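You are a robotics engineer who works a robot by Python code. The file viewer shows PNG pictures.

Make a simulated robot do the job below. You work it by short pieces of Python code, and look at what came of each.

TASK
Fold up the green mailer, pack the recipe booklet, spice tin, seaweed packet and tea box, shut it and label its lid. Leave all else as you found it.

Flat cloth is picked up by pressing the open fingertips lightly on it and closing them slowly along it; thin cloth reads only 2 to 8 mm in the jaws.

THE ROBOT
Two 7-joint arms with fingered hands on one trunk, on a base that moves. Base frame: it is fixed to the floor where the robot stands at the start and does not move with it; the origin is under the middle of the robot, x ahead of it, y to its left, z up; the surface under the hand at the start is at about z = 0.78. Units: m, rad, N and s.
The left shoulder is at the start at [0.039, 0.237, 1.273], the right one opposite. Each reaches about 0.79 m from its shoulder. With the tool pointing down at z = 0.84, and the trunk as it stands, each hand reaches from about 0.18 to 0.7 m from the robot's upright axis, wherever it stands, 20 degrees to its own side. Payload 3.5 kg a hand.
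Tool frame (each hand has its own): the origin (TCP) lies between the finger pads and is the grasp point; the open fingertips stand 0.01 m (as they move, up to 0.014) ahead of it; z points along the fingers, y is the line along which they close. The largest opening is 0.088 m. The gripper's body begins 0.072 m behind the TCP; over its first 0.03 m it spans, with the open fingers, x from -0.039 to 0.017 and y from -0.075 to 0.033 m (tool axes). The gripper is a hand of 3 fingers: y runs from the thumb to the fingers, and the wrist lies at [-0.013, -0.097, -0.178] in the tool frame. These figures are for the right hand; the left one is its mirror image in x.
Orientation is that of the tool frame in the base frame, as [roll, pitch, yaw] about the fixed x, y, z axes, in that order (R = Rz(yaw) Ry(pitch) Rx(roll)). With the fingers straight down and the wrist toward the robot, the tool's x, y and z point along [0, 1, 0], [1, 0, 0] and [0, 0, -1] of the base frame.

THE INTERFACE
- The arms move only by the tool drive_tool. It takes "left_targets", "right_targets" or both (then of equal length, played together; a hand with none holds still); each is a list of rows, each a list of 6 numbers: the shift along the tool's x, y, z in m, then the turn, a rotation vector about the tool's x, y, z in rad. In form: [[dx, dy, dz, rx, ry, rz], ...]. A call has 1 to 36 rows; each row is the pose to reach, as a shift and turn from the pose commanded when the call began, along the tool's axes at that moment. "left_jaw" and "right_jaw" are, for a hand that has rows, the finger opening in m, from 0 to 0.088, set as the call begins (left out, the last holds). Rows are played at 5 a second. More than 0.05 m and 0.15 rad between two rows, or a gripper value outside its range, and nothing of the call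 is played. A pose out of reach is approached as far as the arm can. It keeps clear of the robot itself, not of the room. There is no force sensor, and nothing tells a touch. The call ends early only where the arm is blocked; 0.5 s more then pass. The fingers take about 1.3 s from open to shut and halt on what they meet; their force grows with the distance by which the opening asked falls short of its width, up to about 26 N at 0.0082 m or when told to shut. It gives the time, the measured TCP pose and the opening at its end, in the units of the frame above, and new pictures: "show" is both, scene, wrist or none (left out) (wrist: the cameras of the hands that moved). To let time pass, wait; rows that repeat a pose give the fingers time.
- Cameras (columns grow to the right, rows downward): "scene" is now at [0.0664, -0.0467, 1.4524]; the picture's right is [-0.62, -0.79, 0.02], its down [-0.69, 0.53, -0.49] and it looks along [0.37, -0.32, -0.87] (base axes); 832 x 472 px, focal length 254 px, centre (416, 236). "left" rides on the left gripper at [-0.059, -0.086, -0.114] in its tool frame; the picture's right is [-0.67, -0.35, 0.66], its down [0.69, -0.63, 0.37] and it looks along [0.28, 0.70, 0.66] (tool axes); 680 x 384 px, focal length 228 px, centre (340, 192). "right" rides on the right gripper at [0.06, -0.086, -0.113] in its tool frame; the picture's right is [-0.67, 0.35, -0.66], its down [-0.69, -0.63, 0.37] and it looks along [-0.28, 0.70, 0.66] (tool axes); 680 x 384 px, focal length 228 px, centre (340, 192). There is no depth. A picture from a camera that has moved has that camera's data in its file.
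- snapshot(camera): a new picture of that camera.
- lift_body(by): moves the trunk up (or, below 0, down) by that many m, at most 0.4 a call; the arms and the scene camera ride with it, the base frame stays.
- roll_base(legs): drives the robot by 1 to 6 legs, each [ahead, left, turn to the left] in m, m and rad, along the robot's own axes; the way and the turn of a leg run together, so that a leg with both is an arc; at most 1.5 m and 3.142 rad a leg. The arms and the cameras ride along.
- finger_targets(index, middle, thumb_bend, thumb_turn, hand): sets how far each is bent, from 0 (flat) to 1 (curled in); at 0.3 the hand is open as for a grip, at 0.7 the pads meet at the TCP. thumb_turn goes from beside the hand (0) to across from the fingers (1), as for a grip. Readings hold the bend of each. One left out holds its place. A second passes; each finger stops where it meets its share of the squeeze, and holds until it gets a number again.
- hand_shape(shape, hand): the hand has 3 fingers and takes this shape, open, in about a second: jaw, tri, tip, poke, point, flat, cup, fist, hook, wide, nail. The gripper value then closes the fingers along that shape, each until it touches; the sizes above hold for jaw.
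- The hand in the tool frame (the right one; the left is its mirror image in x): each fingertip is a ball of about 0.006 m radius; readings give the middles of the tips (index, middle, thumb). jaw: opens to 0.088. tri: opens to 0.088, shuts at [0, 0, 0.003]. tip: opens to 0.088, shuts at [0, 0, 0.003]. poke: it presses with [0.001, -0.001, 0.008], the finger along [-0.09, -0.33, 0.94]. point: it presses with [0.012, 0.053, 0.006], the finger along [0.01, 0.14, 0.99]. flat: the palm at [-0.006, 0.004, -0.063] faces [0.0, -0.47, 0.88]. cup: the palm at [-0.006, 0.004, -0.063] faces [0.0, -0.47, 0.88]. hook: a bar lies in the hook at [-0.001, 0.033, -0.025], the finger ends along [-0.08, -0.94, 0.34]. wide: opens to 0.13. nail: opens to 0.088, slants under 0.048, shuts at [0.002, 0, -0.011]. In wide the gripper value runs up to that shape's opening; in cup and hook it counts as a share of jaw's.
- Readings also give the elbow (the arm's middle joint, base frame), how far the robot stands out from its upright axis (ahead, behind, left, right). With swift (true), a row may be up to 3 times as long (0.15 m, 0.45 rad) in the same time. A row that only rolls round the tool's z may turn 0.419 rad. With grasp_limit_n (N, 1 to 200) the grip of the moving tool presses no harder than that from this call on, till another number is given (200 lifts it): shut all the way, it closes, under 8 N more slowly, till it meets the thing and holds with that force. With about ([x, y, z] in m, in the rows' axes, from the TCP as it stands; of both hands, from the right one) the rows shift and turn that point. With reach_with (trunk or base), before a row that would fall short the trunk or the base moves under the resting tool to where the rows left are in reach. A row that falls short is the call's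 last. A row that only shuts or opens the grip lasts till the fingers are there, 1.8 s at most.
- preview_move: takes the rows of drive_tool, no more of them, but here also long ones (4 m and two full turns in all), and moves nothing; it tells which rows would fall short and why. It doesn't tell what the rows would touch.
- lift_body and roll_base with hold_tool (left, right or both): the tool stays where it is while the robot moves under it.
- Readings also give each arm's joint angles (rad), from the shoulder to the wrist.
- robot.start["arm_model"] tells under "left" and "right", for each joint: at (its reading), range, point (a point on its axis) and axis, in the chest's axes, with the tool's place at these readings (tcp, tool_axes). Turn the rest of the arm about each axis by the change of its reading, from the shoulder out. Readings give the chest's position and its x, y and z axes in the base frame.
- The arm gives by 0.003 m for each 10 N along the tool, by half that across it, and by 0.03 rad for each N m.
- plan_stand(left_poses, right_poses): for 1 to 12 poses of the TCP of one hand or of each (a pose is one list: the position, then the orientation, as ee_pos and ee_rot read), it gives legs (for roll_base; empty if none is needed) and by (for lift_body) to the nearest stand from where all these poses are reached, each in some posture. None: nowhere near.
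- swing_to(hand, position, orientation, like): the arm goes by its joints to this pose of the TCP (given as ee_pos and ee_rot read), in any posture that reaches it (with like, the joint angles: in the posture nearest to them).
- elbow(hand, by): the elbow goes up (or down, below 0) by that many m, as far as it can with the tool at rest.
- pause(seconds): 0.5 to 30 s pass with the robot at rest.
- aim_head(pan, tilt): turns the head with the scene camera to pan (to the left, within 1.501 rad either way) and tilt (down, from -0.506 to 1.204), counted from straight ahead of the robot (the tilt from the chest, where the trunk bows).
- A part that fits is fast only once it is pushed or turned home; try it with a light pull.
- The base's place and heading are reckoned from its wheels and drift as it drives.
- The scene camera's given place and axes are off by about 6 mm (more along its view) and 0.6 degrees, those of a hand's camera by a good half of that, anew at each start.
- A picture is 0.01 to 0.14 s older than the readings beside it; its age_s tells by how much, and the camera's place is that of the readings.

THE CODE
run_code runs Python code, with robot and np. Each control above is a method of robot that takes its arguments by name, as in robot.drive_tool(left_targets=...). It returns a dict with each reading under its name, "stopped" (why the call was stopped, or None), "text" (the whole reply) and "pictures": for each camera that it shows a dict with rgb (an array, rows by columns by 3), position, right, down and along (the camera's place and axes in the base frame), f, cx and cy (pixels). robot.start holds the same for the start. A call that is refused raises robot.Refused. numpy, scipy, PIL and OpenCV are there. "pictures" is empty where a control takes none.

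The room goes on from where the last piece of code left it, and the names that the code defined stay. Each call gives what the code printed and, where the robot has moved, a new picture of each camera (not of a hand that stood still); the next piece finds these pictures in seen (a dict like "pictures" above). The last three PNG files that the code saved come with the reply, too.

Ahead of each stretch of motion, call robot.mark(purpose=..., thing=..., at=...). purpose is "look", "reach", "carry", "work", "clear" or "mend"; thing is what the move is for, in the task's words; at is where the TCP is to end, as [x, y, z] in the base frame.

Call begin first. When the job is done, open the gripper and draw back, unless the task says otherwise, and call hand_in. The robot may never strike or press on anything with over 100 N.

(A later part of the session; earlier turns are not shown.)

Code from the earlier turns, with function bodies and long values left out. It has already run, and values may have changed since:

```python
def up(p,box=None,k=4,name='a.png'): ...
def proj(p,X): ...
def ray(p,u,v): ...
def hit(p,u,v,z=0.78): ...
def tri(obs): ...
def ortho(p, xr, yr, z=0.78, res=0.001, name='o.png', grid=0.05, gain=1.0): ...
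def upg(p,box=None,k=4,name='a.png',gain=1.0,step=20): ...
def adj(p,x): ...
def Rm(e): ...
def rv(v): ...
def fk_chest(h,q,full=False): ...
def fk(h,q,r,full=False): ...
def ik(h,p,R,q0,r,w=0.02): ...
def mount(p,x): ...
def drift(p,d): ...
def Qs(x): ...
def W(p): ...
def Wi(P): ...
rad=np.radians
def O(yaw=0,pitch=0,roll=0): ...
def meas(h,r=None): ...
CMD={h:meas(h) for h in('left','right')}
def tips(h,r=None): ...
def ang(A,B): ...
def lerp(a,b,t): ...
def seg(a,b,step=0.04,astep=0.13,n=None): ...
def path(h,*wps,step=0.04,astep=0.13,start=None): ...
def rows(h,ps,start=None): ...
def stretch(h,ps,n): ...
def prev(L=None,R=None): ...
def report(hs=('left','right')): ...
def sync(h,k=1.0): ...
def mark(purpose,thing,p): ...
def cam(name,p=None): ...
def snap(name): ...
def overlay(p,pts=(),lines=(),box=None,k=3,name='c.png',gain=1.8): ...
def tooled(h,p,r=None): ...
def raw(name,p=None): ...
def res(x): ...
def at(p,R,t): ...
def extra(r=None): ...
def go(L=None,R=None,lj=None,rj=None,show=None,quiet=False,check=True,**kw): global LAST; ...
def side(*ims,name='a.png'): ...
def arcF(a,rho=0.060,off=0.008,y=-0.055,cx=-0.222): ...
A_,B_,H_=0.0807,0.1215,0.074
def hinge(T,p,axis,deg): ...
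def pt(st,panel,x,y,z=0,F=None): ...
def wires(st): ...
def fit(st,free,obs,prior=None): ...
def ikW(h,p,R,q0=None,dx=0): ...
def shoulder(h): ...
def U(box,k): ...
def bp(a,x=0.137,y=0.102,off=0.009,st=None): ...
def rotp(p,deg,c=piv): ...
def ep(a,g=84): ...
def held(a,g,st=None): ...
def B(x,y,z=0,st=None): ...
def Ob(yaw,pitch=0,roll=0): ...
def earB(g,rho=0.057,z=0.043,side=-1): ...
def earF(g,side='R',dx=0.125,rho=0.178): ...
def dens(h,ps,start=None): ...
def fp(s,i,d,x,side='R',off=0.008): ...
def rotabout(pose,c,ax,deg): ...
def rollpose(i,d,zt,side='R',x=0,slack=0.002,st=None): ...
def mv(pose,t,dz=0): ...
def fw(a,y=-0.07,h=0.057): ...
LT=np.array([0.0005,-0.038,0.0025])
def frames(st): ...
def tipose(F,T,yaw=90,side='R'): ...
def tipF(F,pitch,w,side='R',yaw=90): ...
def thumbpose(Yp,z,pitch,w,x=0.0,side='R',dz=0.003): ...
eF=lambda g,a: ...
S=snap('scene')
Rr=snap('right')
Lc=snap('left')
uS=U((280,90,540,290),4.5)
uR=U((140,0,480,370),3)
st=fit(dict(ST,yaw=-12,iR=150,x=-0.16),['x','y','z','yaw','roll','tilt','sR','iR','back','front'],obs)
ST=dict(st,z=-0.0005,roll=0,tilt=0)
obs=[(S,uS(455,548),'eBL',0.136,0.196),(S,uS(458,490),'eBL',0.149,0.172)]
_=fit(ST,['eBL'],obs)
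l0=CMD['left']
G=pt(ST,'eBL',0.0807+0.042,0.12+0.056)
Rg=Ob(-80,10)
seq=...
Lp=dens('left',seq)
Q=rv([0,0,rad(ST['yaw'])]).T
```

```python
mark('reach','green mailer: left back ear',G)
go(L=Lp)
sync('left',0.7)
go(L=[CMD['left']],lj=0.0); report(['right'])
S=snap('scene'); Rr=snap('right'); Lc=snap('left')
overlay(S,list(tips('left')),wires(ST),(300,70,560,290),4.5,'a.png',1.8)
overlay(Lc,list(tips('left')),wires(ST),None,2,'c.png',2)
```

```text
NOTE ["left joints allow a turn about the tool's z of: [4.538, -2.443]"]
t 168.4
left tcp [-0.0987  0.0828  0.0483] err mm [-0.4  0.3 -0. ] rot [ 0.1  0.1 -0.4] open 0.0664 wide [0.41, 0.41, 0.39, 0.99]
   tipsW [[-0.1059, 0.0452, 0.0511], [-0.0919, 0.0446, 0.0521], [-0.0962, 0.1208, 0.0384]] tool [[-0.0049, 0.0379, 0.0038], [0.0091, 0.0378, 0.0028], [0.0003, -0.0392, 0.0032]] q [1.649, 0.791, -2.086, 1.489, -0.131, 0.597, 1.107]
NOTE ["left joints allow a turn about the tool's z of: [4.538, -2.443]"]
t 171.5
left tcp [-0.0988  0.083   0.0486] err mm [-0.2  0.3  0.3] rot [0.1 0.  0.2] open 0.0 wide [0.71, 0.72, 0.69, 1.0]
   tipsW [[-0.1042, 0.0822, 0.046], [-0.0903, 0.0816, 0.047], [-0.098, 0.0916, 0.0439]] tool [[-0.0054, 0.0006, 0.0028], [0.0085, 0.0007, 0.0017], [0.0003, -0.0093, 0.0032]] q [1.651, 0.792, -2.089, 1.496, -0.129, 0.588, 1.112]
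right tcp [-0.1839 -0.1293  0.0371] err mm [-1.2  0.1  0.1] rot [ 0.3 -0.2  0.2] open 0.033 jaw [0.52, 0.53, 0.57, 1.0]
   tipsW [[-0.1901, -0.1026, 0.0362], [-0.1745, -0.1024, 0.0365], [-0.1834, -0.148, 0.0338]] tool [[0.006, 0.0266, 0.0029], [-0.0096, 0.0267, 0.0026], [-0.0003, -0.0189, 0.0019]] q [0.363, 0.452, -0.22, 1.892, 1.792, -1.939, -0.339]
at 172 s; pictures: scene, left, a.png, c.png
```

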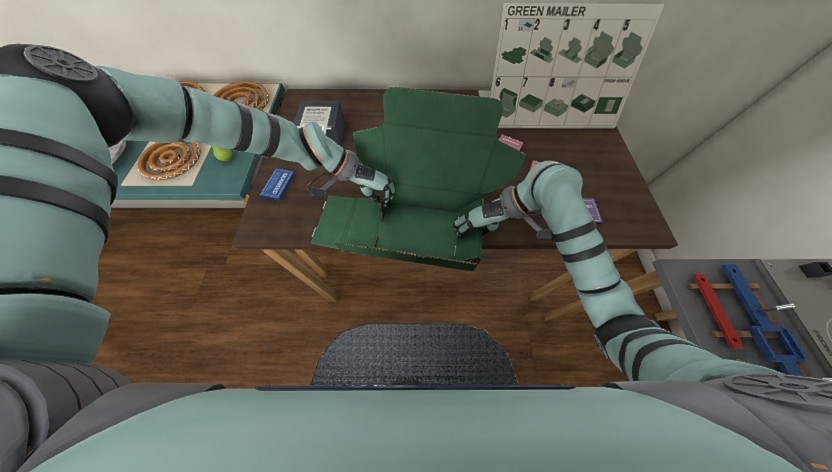

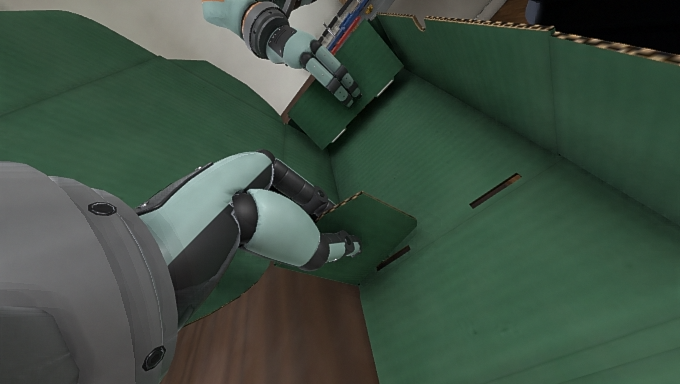

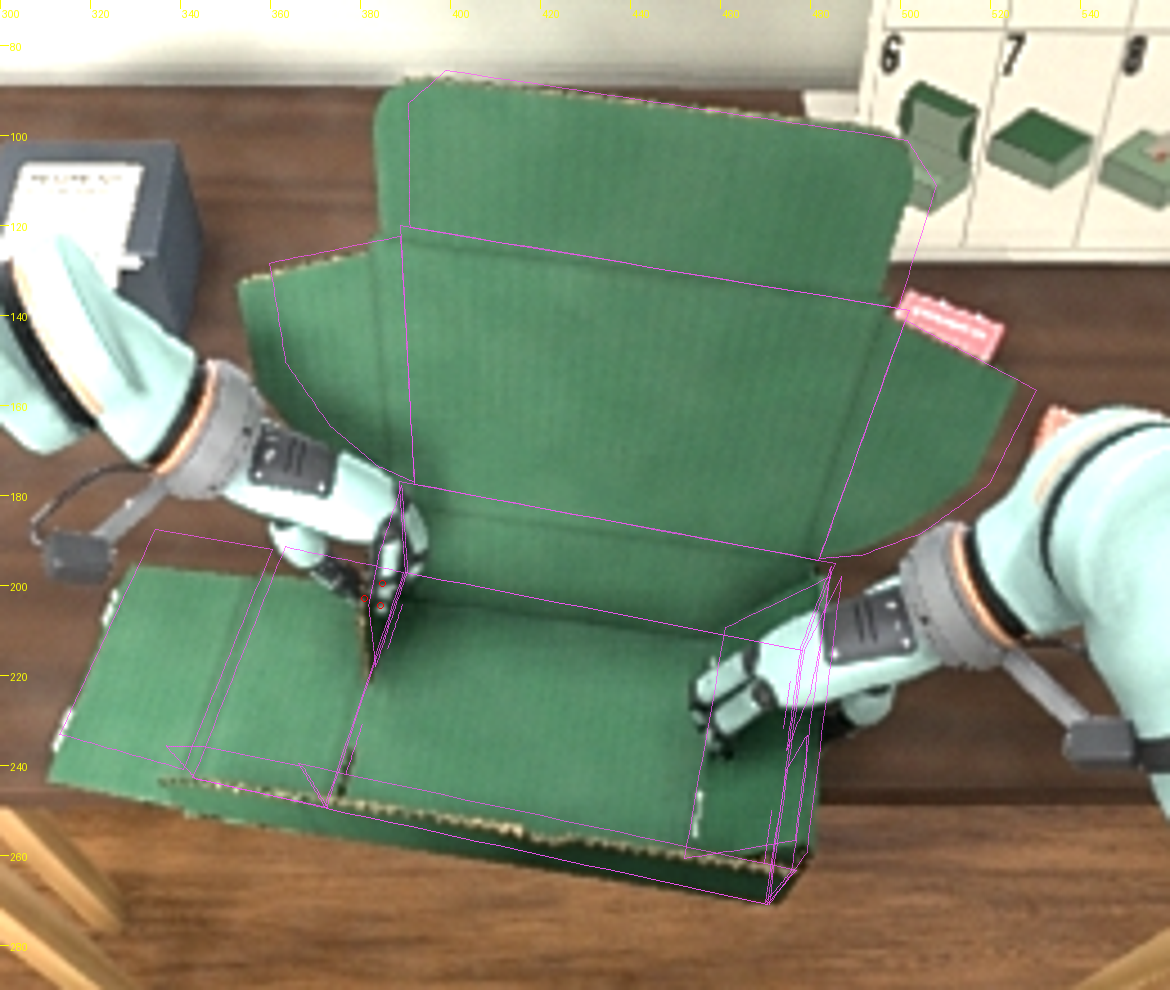

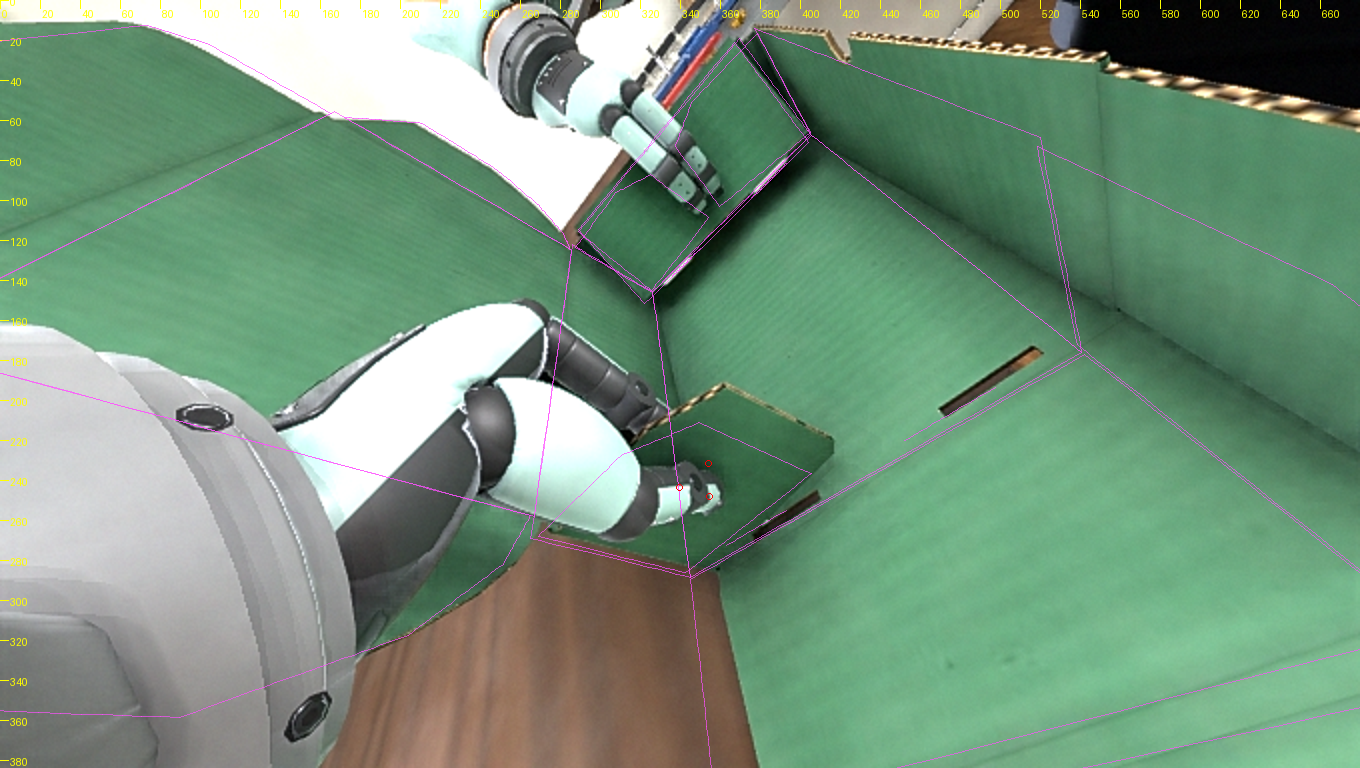

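```python
uS=U((300,70,560,290),4.5)
obs=[(S,uS(238,284),'dL',0.278,0.178),(S,uS(1017,384),'dR',0.278,-0.178),(S,uS(132,566),'iL',0.073,0.279),(S,uS(47,780),'iL',-0.073,0.279),(S,uS(782,903),'front',-0.0807,-0.1215),(S,uS(806,868),'front',-0.1547,-0.1215),
 (Lc,np.array([559,155]),'base',-0.0807,0.1215),(Lc,np.array([358.5,284.5]),'base',0.0807,0.1215),(Lc,np.array([553,27]),'front',-0.1547,0.1215),(Lc,np.array([323,149]),'iR',0.073,-0.279),(Lc,np.array([403,66]),'iR',-0.073,-0.279),(Lc,np.array([361,192.5]),'eBL',0.136,0.196)]
st=fit(dict(ST,yaw=-9.5),['x','y','yaw','iR','back','front','eBL'],obs); ST=st
F=frames(ST)['eBL']; print('pinch on ear',F[0].T@(meas('left')[0]-F[1]))
c=meas('right')[0]; dy=-ST['yaw']+0.5
def Lpose(t,da,press):
    P=rotabout(CMD['left'],B(A_,0,0),B(0,-1,0)-B(0,0,0),da)
    P=rotabout(P,c,[0,0,1],dy*t); return (P[0]-[0,0,press],P[1])
Lp=[Lpose(*a) for a in [(0.3,0,0),(0.7,1,0),(1,3,0.001),(1,7,0.004),(1,7.5,0.007)]]
print([np.round(p,4) for p,_ in Lp]); print(prev(L=Lp))
```

```text
{'x': -0.162, 'y': -0.025, 'yaw': -9.3907, 'iR': 139.8745, 'back': 81.6766, 'front': 80.8899, 'eBL': 96.1905} res [ 2.3  0.2  1.1 -1.6  0.8 -1.   1.3 -1.  -0.7  0.6  0.9  2.2  0.4 -1.5 -0.1  1.1  0.3  0.9 -1.   3.   1.   0.4  0.9 -0.5]
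pinch on ear [ 0.1241  0.1627 -0.0015]
[array([-0.1097,  0.0869,  0.0483]), array([-0.1256,  0.0915,  0.0477]), array([-0.1388,  0.0942,  0.0454]), array([-0.142 ,  0.0942,  0.0396]), array([-0.1424,  0.0942,  0.0362])]
every row is in reach
left fingertips at the last pose, as now bent (base frame): [[0.235, -0.226, 0.817], [0.247, -0.227, 0.82], [0.24, -0.217, 0.816]]
at 172 s; pictures: scene
```

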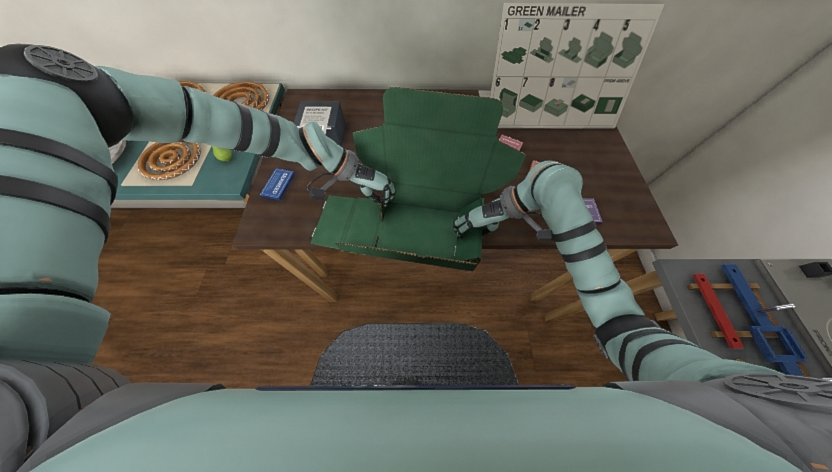

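```python
mark('work','green mailer: back wall upright',Lp[-1][0])
go(L=Lp); report(['right'])
S=snap('scene'); Rr=snap('right'); Lc=snap('left')
pc=rotabout((B(0,0,0),np.eye(3)),c,[0,0,1],dy)[0]
st=dict(ST,x=pc[0],y=pc[1],yaw=0.5,back=89,iR=150)
overlay(S,list(tips('left')),wires(st),(290,90,550,290),4.5,'a.png',1.8)
overlay(Rr,list(tips('right')),wires(st),(140,0,480,380),3,'b.png',2.2)
overlay(Lc,list(tips('left')),wires(st),None,2,'c.png',2)
```

```text
NOTE ["left joints allow a turn about the tool's z of: [3.491, -2.793]"]
t 173.1
left tcp [-0.14    0.0938  0.0456] err mm [ 2.4 -0.4  9.4] rot [-0.1 -0.2  0.6] open 0.0 wide [0.71, 0.71, 0.68, 1.0]
   tipsW [[-0.1447, 0.0921, 0.0425], [-0.1317, 0.0933, 0.0462], [-0.1399, 0.1003, 0.0413]] tool [[-0.0053, 0.0006, 0.0026], [0.0081, 0.0014, 0.0007], [0.0003, -0.0072, 0.0031]] q [1.55, 0.984, -1.998, 1.866, -0.023, 0.073, 1.154]
right tcp [-0.1842 -0.1293  0.0373] err mm [-1.5  0.   0.3] rot [ 0.5 -0.4  0.3] open 0.0303 jaw [0.54, 0.53, 0.6, 1.0]
   tipsW [[-0.191, -0.1046, 0.0364], [-0.1755, -0.1043, 0.0369], [-0.1819, -0.1481, 0.034]] tool [[0.0066, 0.0247, 0.0028], [-0.0089, 0.0248, 0.0024], [-0.0021, -0.019, 0.0018]] q [0.367, 0.45, -0.22, 1.883, 1.798, -1.941, -0.346]
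at 173 s; pictures: scene, left, a.png, b.png, c.png
```

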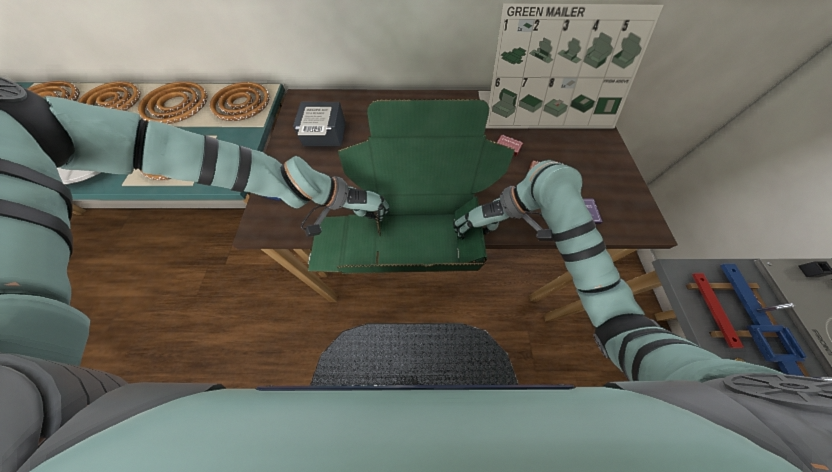

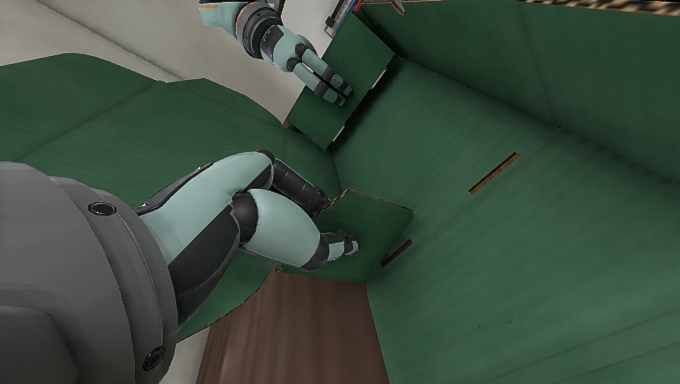

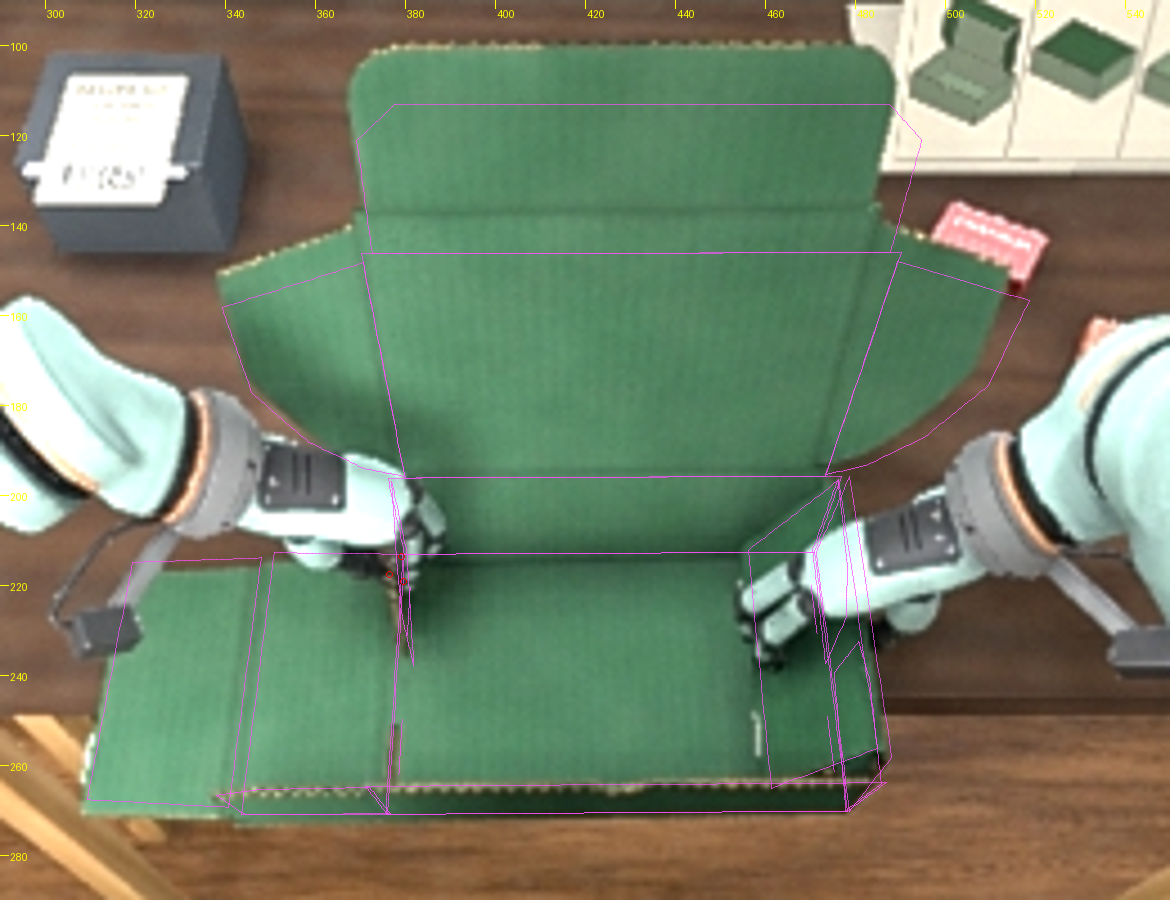

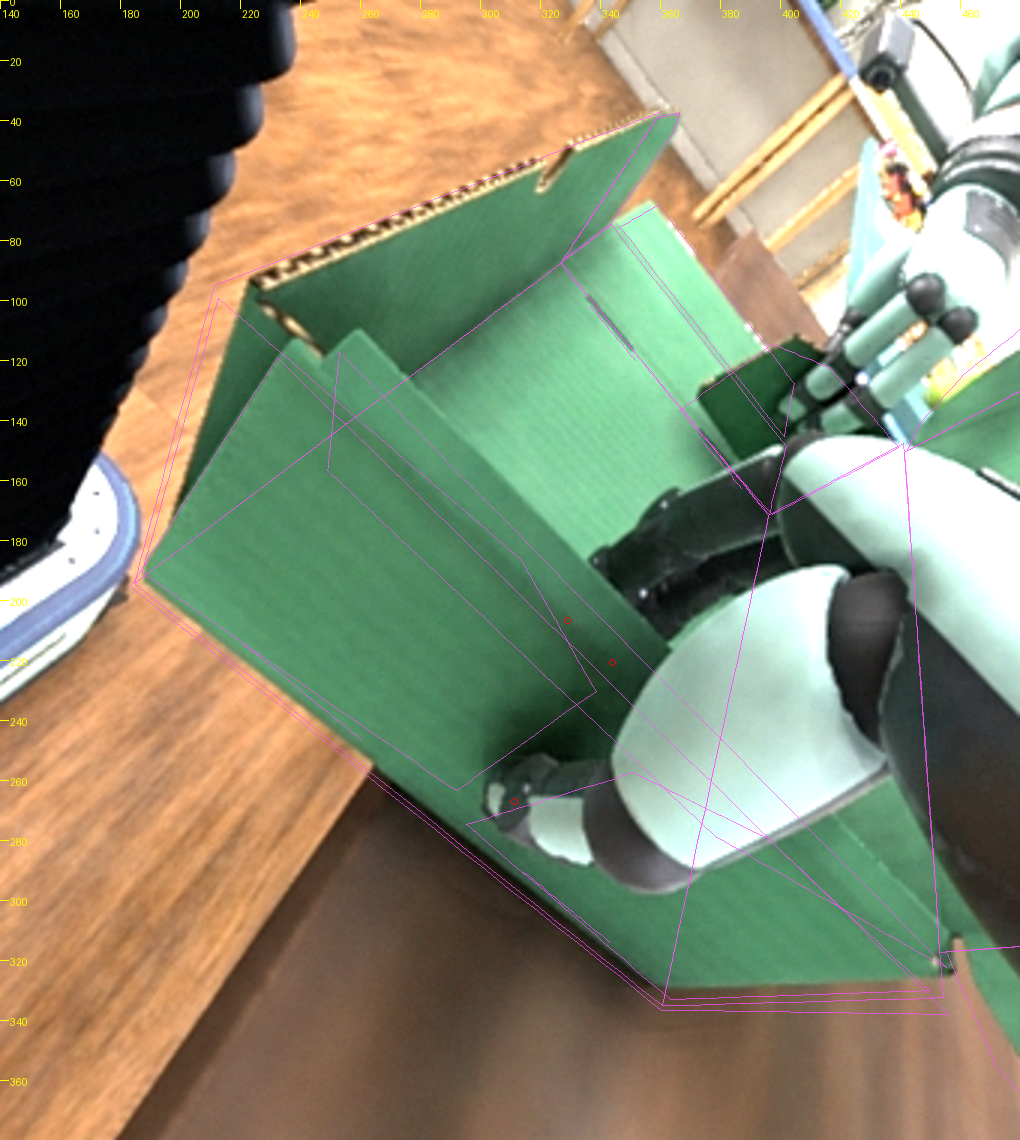

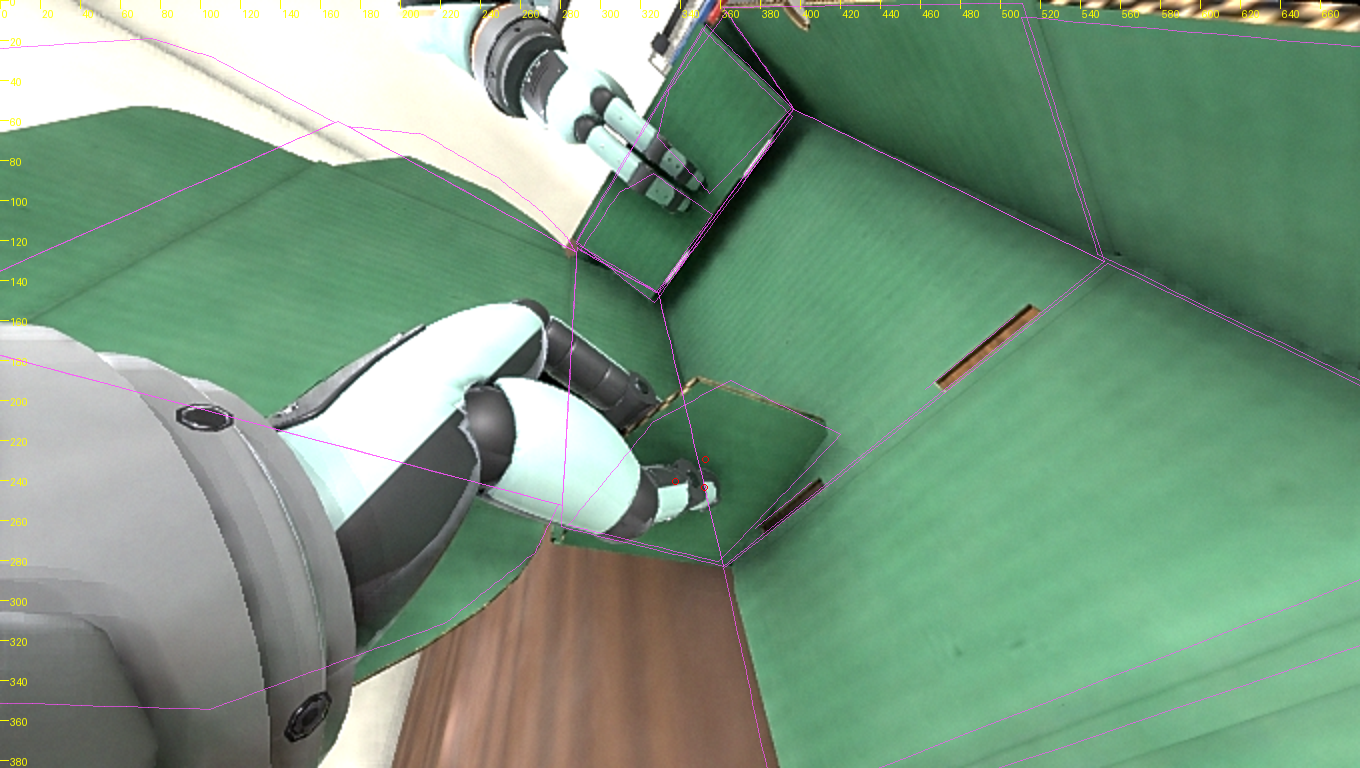

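```python
uS=U((290,90,550,290),4.5); uR=U((140,0,480,380),3)
obs=[(S,uS(215,273),'dL',0.278,0.178),(S,uS(1008,268),'dR',0.278,-0.178),(S,uS(125,571),'iL',0.073,0.279),(S,uS(80,814),'iL',-0.073,0.279),(S,uS(880,782),'front',-0.1547,-0.1215),
 (Lc,np.array([559,128]),'base',-0.0807,0.1215),(Lc,np.array([366,282.5]),'base',0.0807,0.1215),(Lc,np.array([327,150]),'iR',0.073,-0.279),(Lc,np.array([394,56]),'iR',-0.073,-0.279),(Lc,np.array([348.5,189]),'eBL',0.136,0.196),(Lc,np.array([277,270]),'back',0.1547,0.1215),
 (Rr,uR(144,572),'sR',-0.0807,-0.1225),(Rr,uR(290,339),'sR',-0.0807,-0.198),(Rr,uR(668,988),'sR',0.0807,-0.1225),(Rr,uR(248,283),'front',-0.1547,-0.1215),(Rr,uR(953,972),'back',0.1547,-0.1215),(Rr,uR(358,328),'iR',-0.077,-0.205)]
st=fit(dict(st,kR=-20,back=83,iR=146),['x','y','z','yaw','roll','sR','iR','kR','back','front','eBL'],obs)
overlay(Rr,list(tips('right')),wires(st),(170,60,330,200),7,'b.png',2.2)
overlay(Lc,list(tips('left')),wires(st),(250,0,450,300),4,'c.png',2.5)
```

```text
{'x': -0.182, 'y': -0.0188, 'z': 0.0008, 'yaw': 0.999, 'roll': 0.0446, 'sR': 87.6937, 'iR': 153.9343, 'kR': -27.8143, 'back': 83.7747, 'front': 82.8463, 'eBL': 100.5698} res [ 0.1  2.   0.7  0.8 -0.5 -0.8 -0.4 -1.7 -0.1 -0.9  3.1 -0.1 -2.2  3.9 -0.4 -0.1  1.   0.3  2.6 -1.6 -0.8  2.1 -0.5 -0.1  0.6  0.4 -0.2  0.6 -0.  -0.2  2.5
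  5.6 -1.  -0.7]
at 173 s; pictures: b.png, c.png
```

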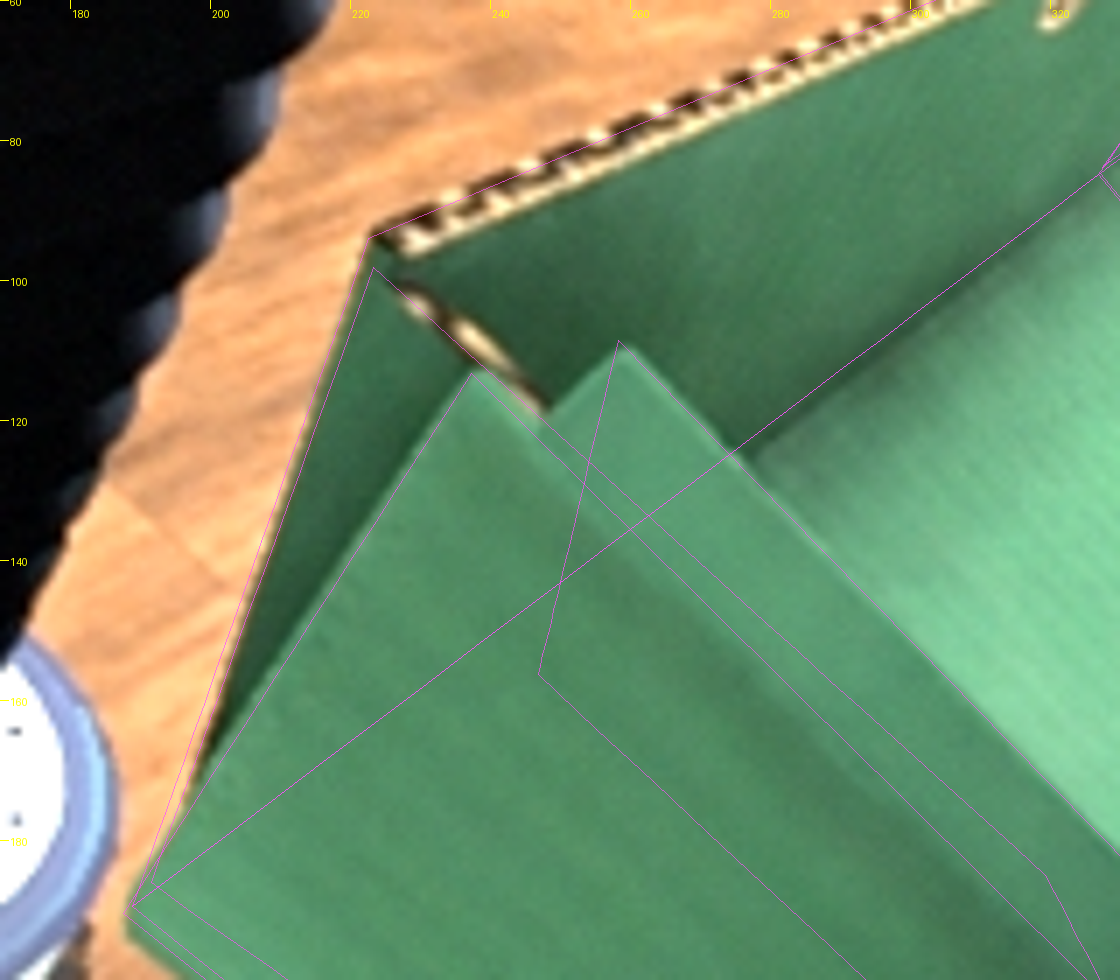

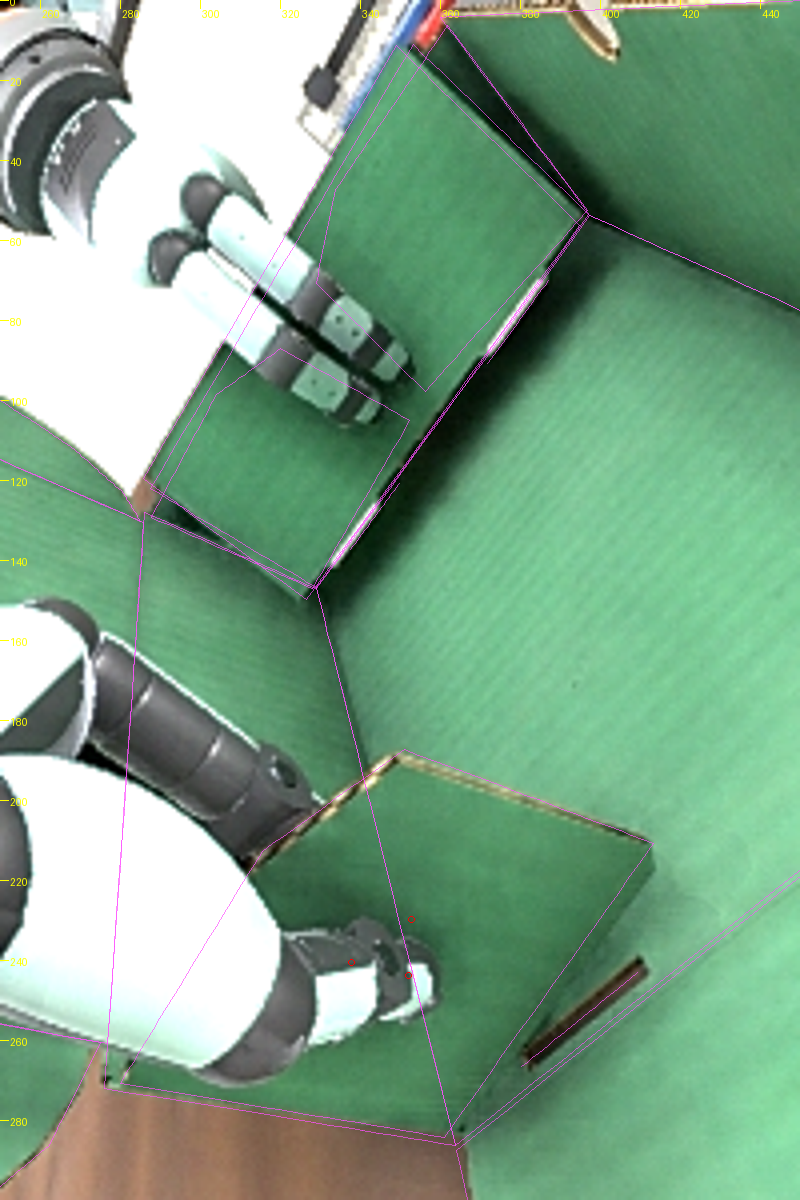

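```python
ST=dict(st,z=0.0,roll=0,eBL=90)
LFw=np.array([0.0021,0.069,-0.0107]); LTw=np.array([0.0007,-0.0689,-0.0115])
l0=CMD['left']; pm=meas('left')[0]
Rh=Ob(8,6); hov=at(B(0.030,0.120,0.099),Rh,LFw); print(hov[0]+Rh@LTw-B(0,0,0))
seq=[(pm+[-0.001,0,0.001],l0[1]),(pm+[-0.003,0,0.02],l0[1]),(B(0.022,0.113,0.105),Ob(-66,9)),(B(-0.02,0.112,0.112),Ob(-20,7)),hov]
Lp=dens('left',seq); print(len(Lp))
for p,R in Lp: print(np.round(p+R@LTw-B(0,0,0),3),np.round(p+R@LFw-B(0,0,0),3),np.round(p+R@[0.013,-0.097,-0.178]-B(0,0,0),3))
print(prev(L=Lp+[at(B(0.025,0.120,0.068),Ob(8,0),LFw)]))
```

```text
[-0.1074  0.0977  0.0854]
15
[0.034 0.182 0.045] [0.048 0.047 0.07 ] [0.019 0.239 0.204]
[0.032 0.182 0.064] [0.046 0.047 0.089] [0.017 0.239 0.223]
[0.018 0.181 0.078] [0.047 0.049 0.102] [0.004 0.237 0.237]
[0.004 0.179 0.091] [0.049 0.051 0.114] [-0.008  0.234  0.251]
[-0.009  0.177  0.106] [0.05  0.054 0.126] [-0.02   0.231  0.266]
[-0.024  0.172  0.107] [0.051 0.058 0.127] [-0.042  0.224  0.267]
[-0.039  0.166  0.109] [0.051 0.063 0.128] [-0.062  0.214  0.269]
[-0.052  0.16   0.11 ] [0.05  0.069 0.129] [-0.082  0.203  0.271]
[-0.065  0.152  0.112] [0.049 0.076 0.129] [-0.099  0.191  0.273]
[-0.077  0.144  0.113] [0.046 0.084 0.13 ] [-0.115  0.177  0.275]
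[-0.088  0.135  0.115] [0.042 0.092 0.131] [-0.129  0.162  0.277]
[-0.094  0.126  0.108] [0.04  0.099 0.123] [-0.138  0.148  0.27 ]
[-0.1    0.117  0.1  ] [0.037 0.106 0.115] [-0.145  0.133  0.262]
[-0.104  0.107  0.093] [0.033 0.113 0.107] [-0.151  0.118  0.255]
[-0.107  0.098  0.085] [0.028 0.121 0.099] [-0.154  0.103  0.248]
every row is in reach
left fingertips at the last pose, as now bent (base frame): [[0.156, -0.225, 0.838], [0.156, -0.212, 0.839], [0.148, -0.22, 0.839]]
at 173 s; pictures: scene
```

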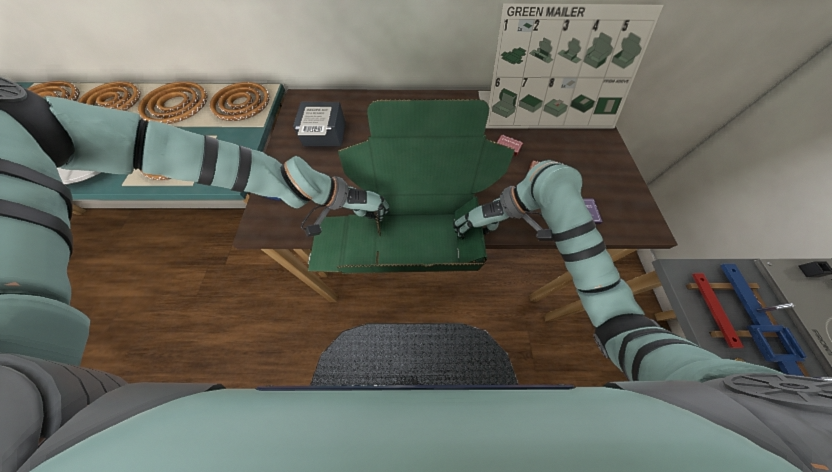

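```python
mark('reach','green mailer: front wall and left back ear',hov[0])
go(L=Lp,lj=0.13); report(['right'])
S=snap('scene'); Rr=snap('right'); Lc=snap('left')
tp=tips('left'); fm=tp[:2].mean(0)
overlay(S,list(tp),wires(ST),(290,90,550,290),4.5,'a.png',1.8)
overlay(Rr,list(tp),wires(ST),(200,0,520,200),4,'b.png',2.0)
overlay(Lc,list(tp),wires(ST)+[[fm,fm-[0,0,0.024]]],(140,60,560,384),3,'c.png',2)
```

```text
NOTE ["left joints allow a turn about the tool's z of: [3.665, 0.0]"]
t 176.6
left tcp [-0.2206  0.0867  0.0815] err mm [-0.1 -2.3  0.4] rot [-0.1  0.1  0.6] open 0.1297 wide [0.13, 0.15, 0.0, 1.0]
   tipsW [[-0.1521, 0.0939, 0.1008], [-0.1547, 0.1071, 0.0993], [-0.2905, 0.0738, 0.0869]] tool [[-0.0044, 0.0703, -0.0122], [0.0091, 0.0698, -0.0107], [-0.0011, -0.0702, -0.0127]] q [1.323, 0.674, -1.627, 2.368, 1.319, -2.344, 3.021]
right tcp [-0.1822 -0.1291  0.0359] err mm [ 0.4  0.2 -1.1] rot [ 0.3 -0.4 -0.3] open 0.0267 jaw [0.55, 0.55, 0.59, 1.0]
   tipsW [[-0.1848, -0.1062, 0.0346], [-0.1728, -0.1065, 0.0335], [-0.1841, -0.1461, 0.0331]] tool [[0.0026, 0.0227, 0.003], [-0.0094, 0.0224, 0.0042], [0.0019, -0.0172, 0.0015]] q [0.367, 0.454, -0.218, 1.901, 1.794, -1.939, -0.328]
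at 177 s; pictures: scene, right, left, a.png, b.png, c.png
```

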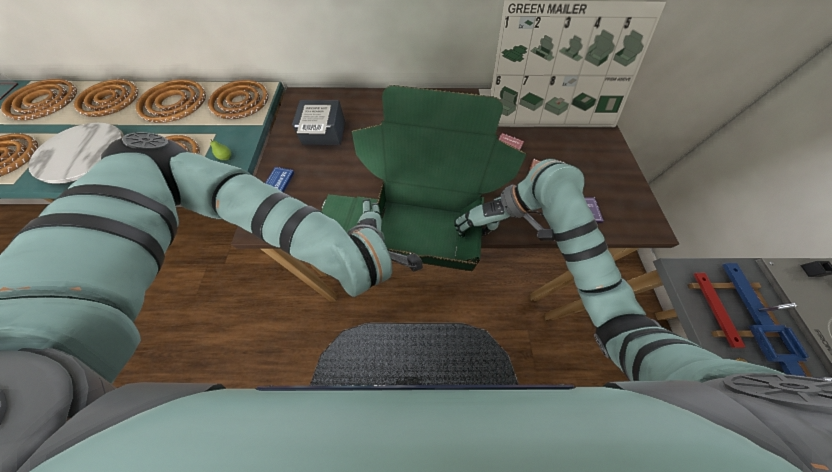

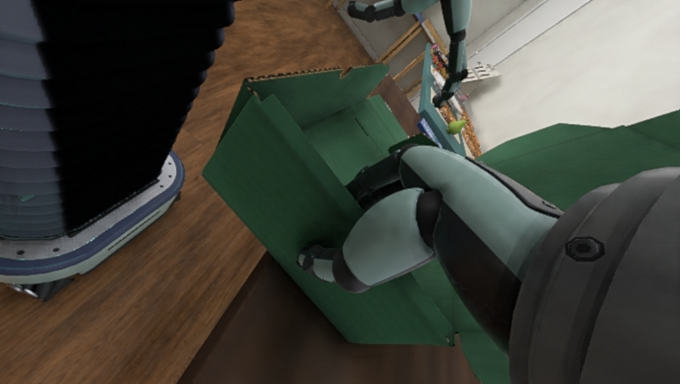

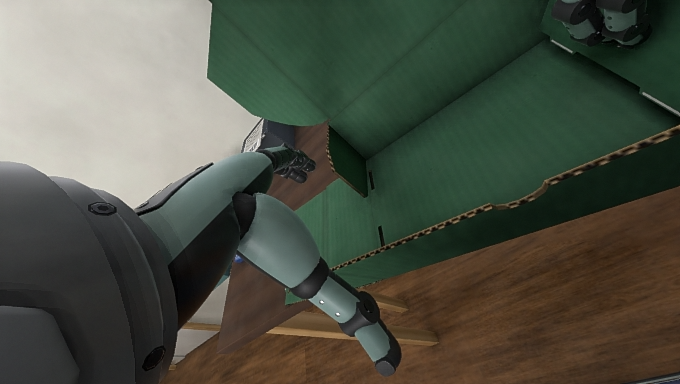

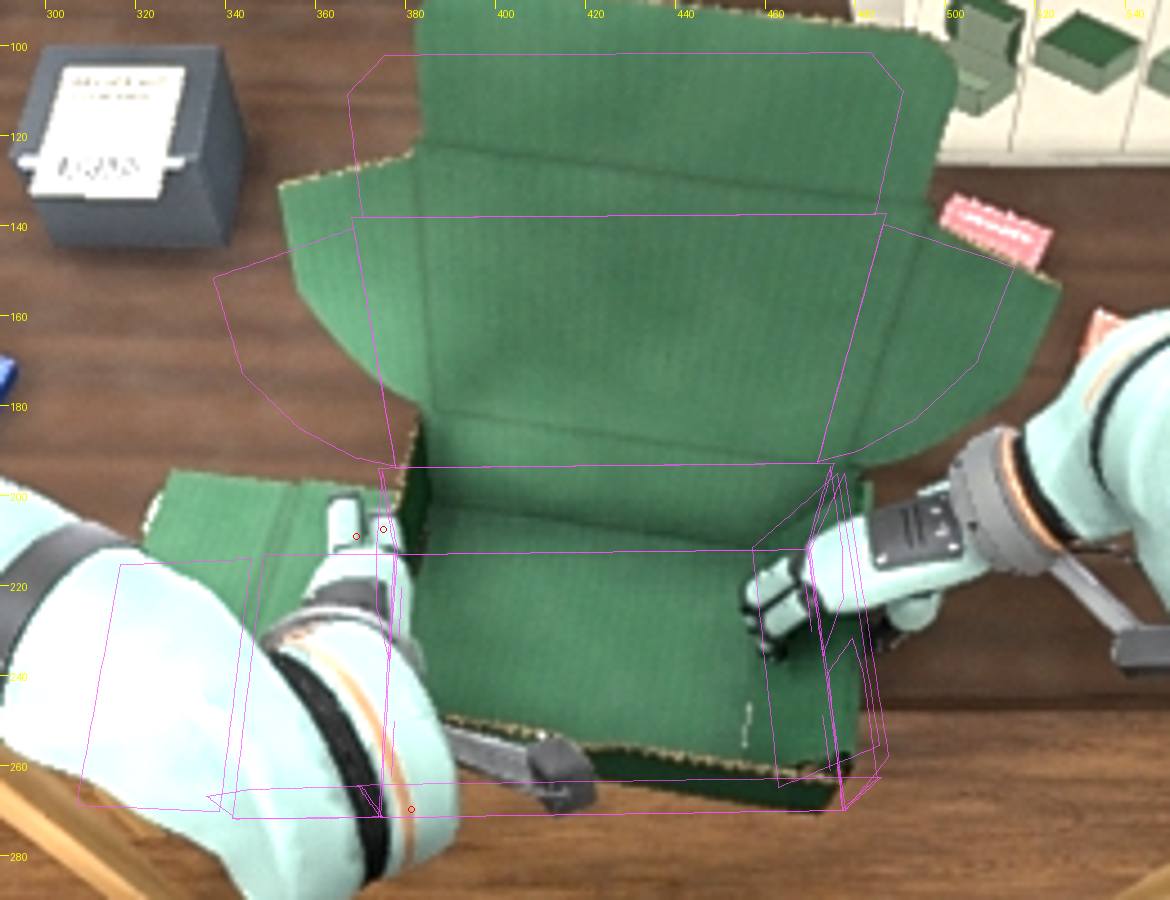

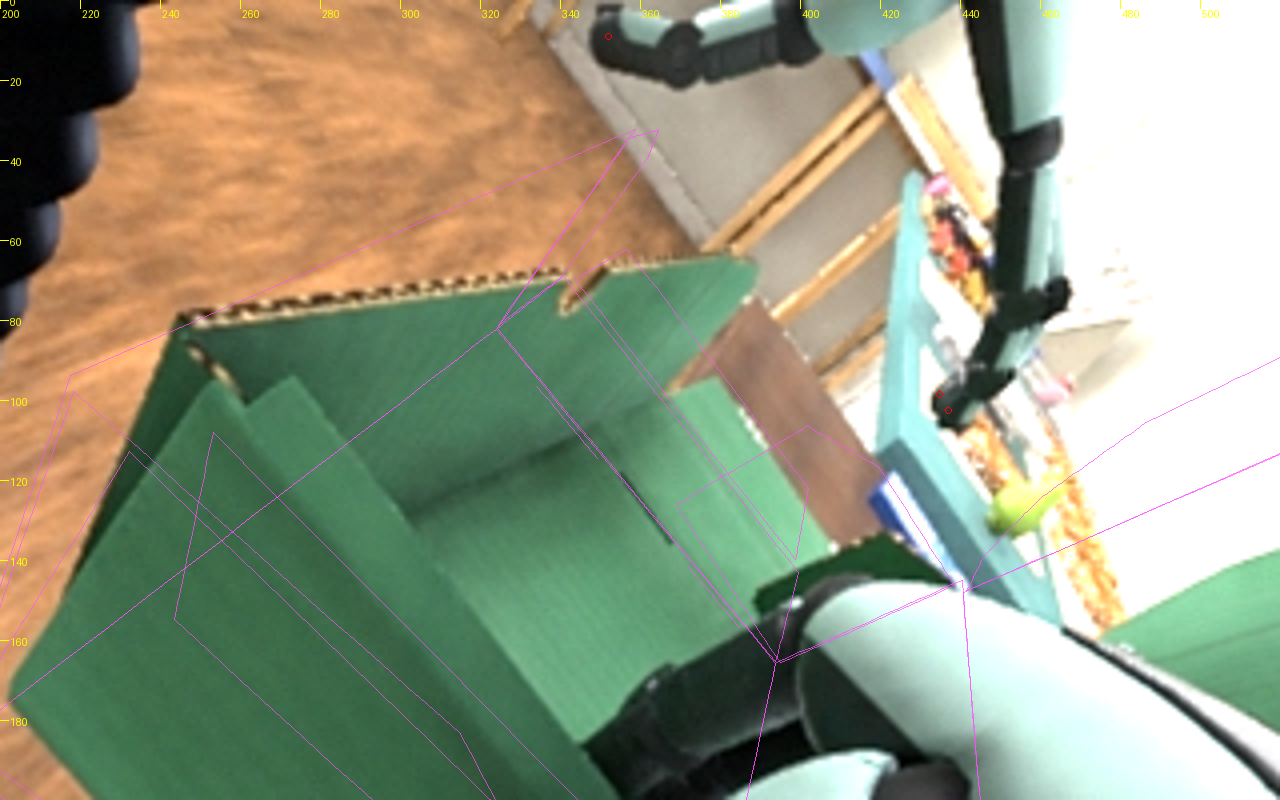

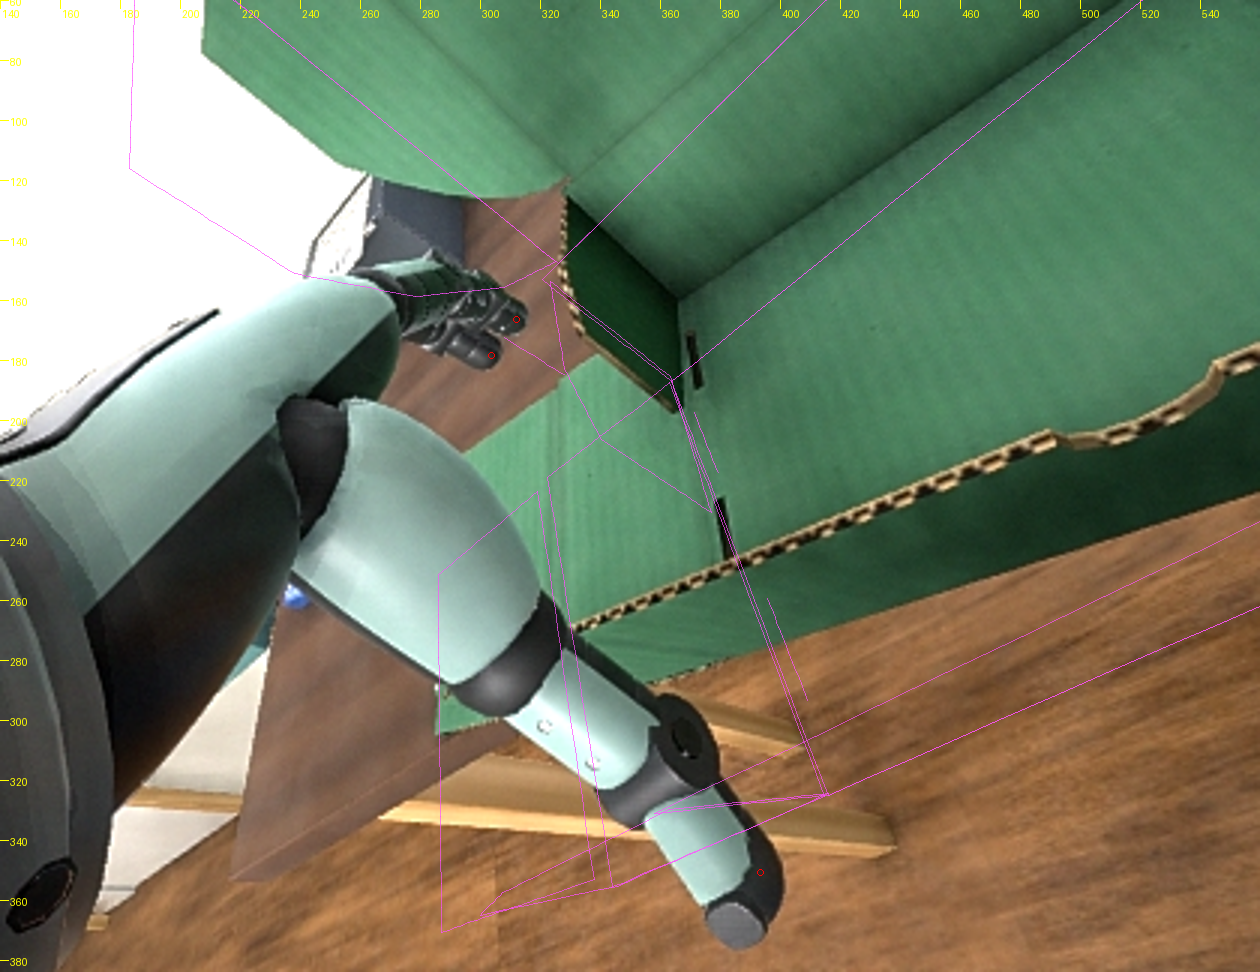

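```python
uS=U((290,90,550,290),4.5); uR=U((200,0,520,200),4); uL=U((140,60,560,384),3)
obs=[(S,uS(277,186),'dL',0.278,0.178),(S,uS(1061,286),'dR',0.278,-0.178),(S,uS(172,469),'iL',0.073,0.279),(S,uS(822,812),'front',-0.0807,-0.1215),(S,uS(848,776),'front',-0.1547,-0.1215),
 (Lc,uL(678,299),'base',0.0807,0.1215),(Lc,uL(436,735),'iL',-0.073,0.279),(Lc,uL(582,332),'eBL',0.136,0.196),(Lc,uL(567,192),'back',0.1547,0.1215),(Lc,uL(201,54),'dL',0.278,0.178),(Lc,np.array([541,32]),'iR',0.073,-0.279),
 (Rr,uR(8,690),'sR',-0.0807,-0.1225),(Rr,uR(216,378),'sR',-0.0807,-0.198),(Rr,uR(180,315),'front',-0.1547,-0.1215),(Rr,uR(294,376),'iR',-0.077,-0.205),(Rr,np.array([347,342]),'sR',0.0807,-0.1225)]
st=fit(dict(ST,yaw=-8,x=-0.163),['x','y','z','yaw','roll','sR','iR','kR','back','front','eBL'],obs)
overlay(Lc,list(tp),wires(st),(240,0,680,330),3,'c.png',2)
overlay(Rr,list(tips('right')),wires(st),(180,50,480,360),3.5,'b.png',2.2)
```

```text
{'x': -0.1629, 'y': -0.0197, 'z': 0.0002, 'yaw': -9.6478, 'roll': -0.0934, 'sR': 89.135, 'iR': 151.0212, 'kR': -12.3257, 'back': 82.3069, 'front': 83.7345, 'eBL': 89.6457} res [ 0.6  1.  -0.2 -0.2 -0.1 -0.5 -1.6  0.5 -0.6  0.6  0.4  0.1 -2.1 -1.1  1.3  1.8 -1.2 -0.7  2.5 -0.1  0.   0.  -0.7 -0.5  0.4 -1.  -1.4  1.5 -0.7 -0.2  4.8
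 -0.2]
at 177 s; pictures: c.png, b.png
```

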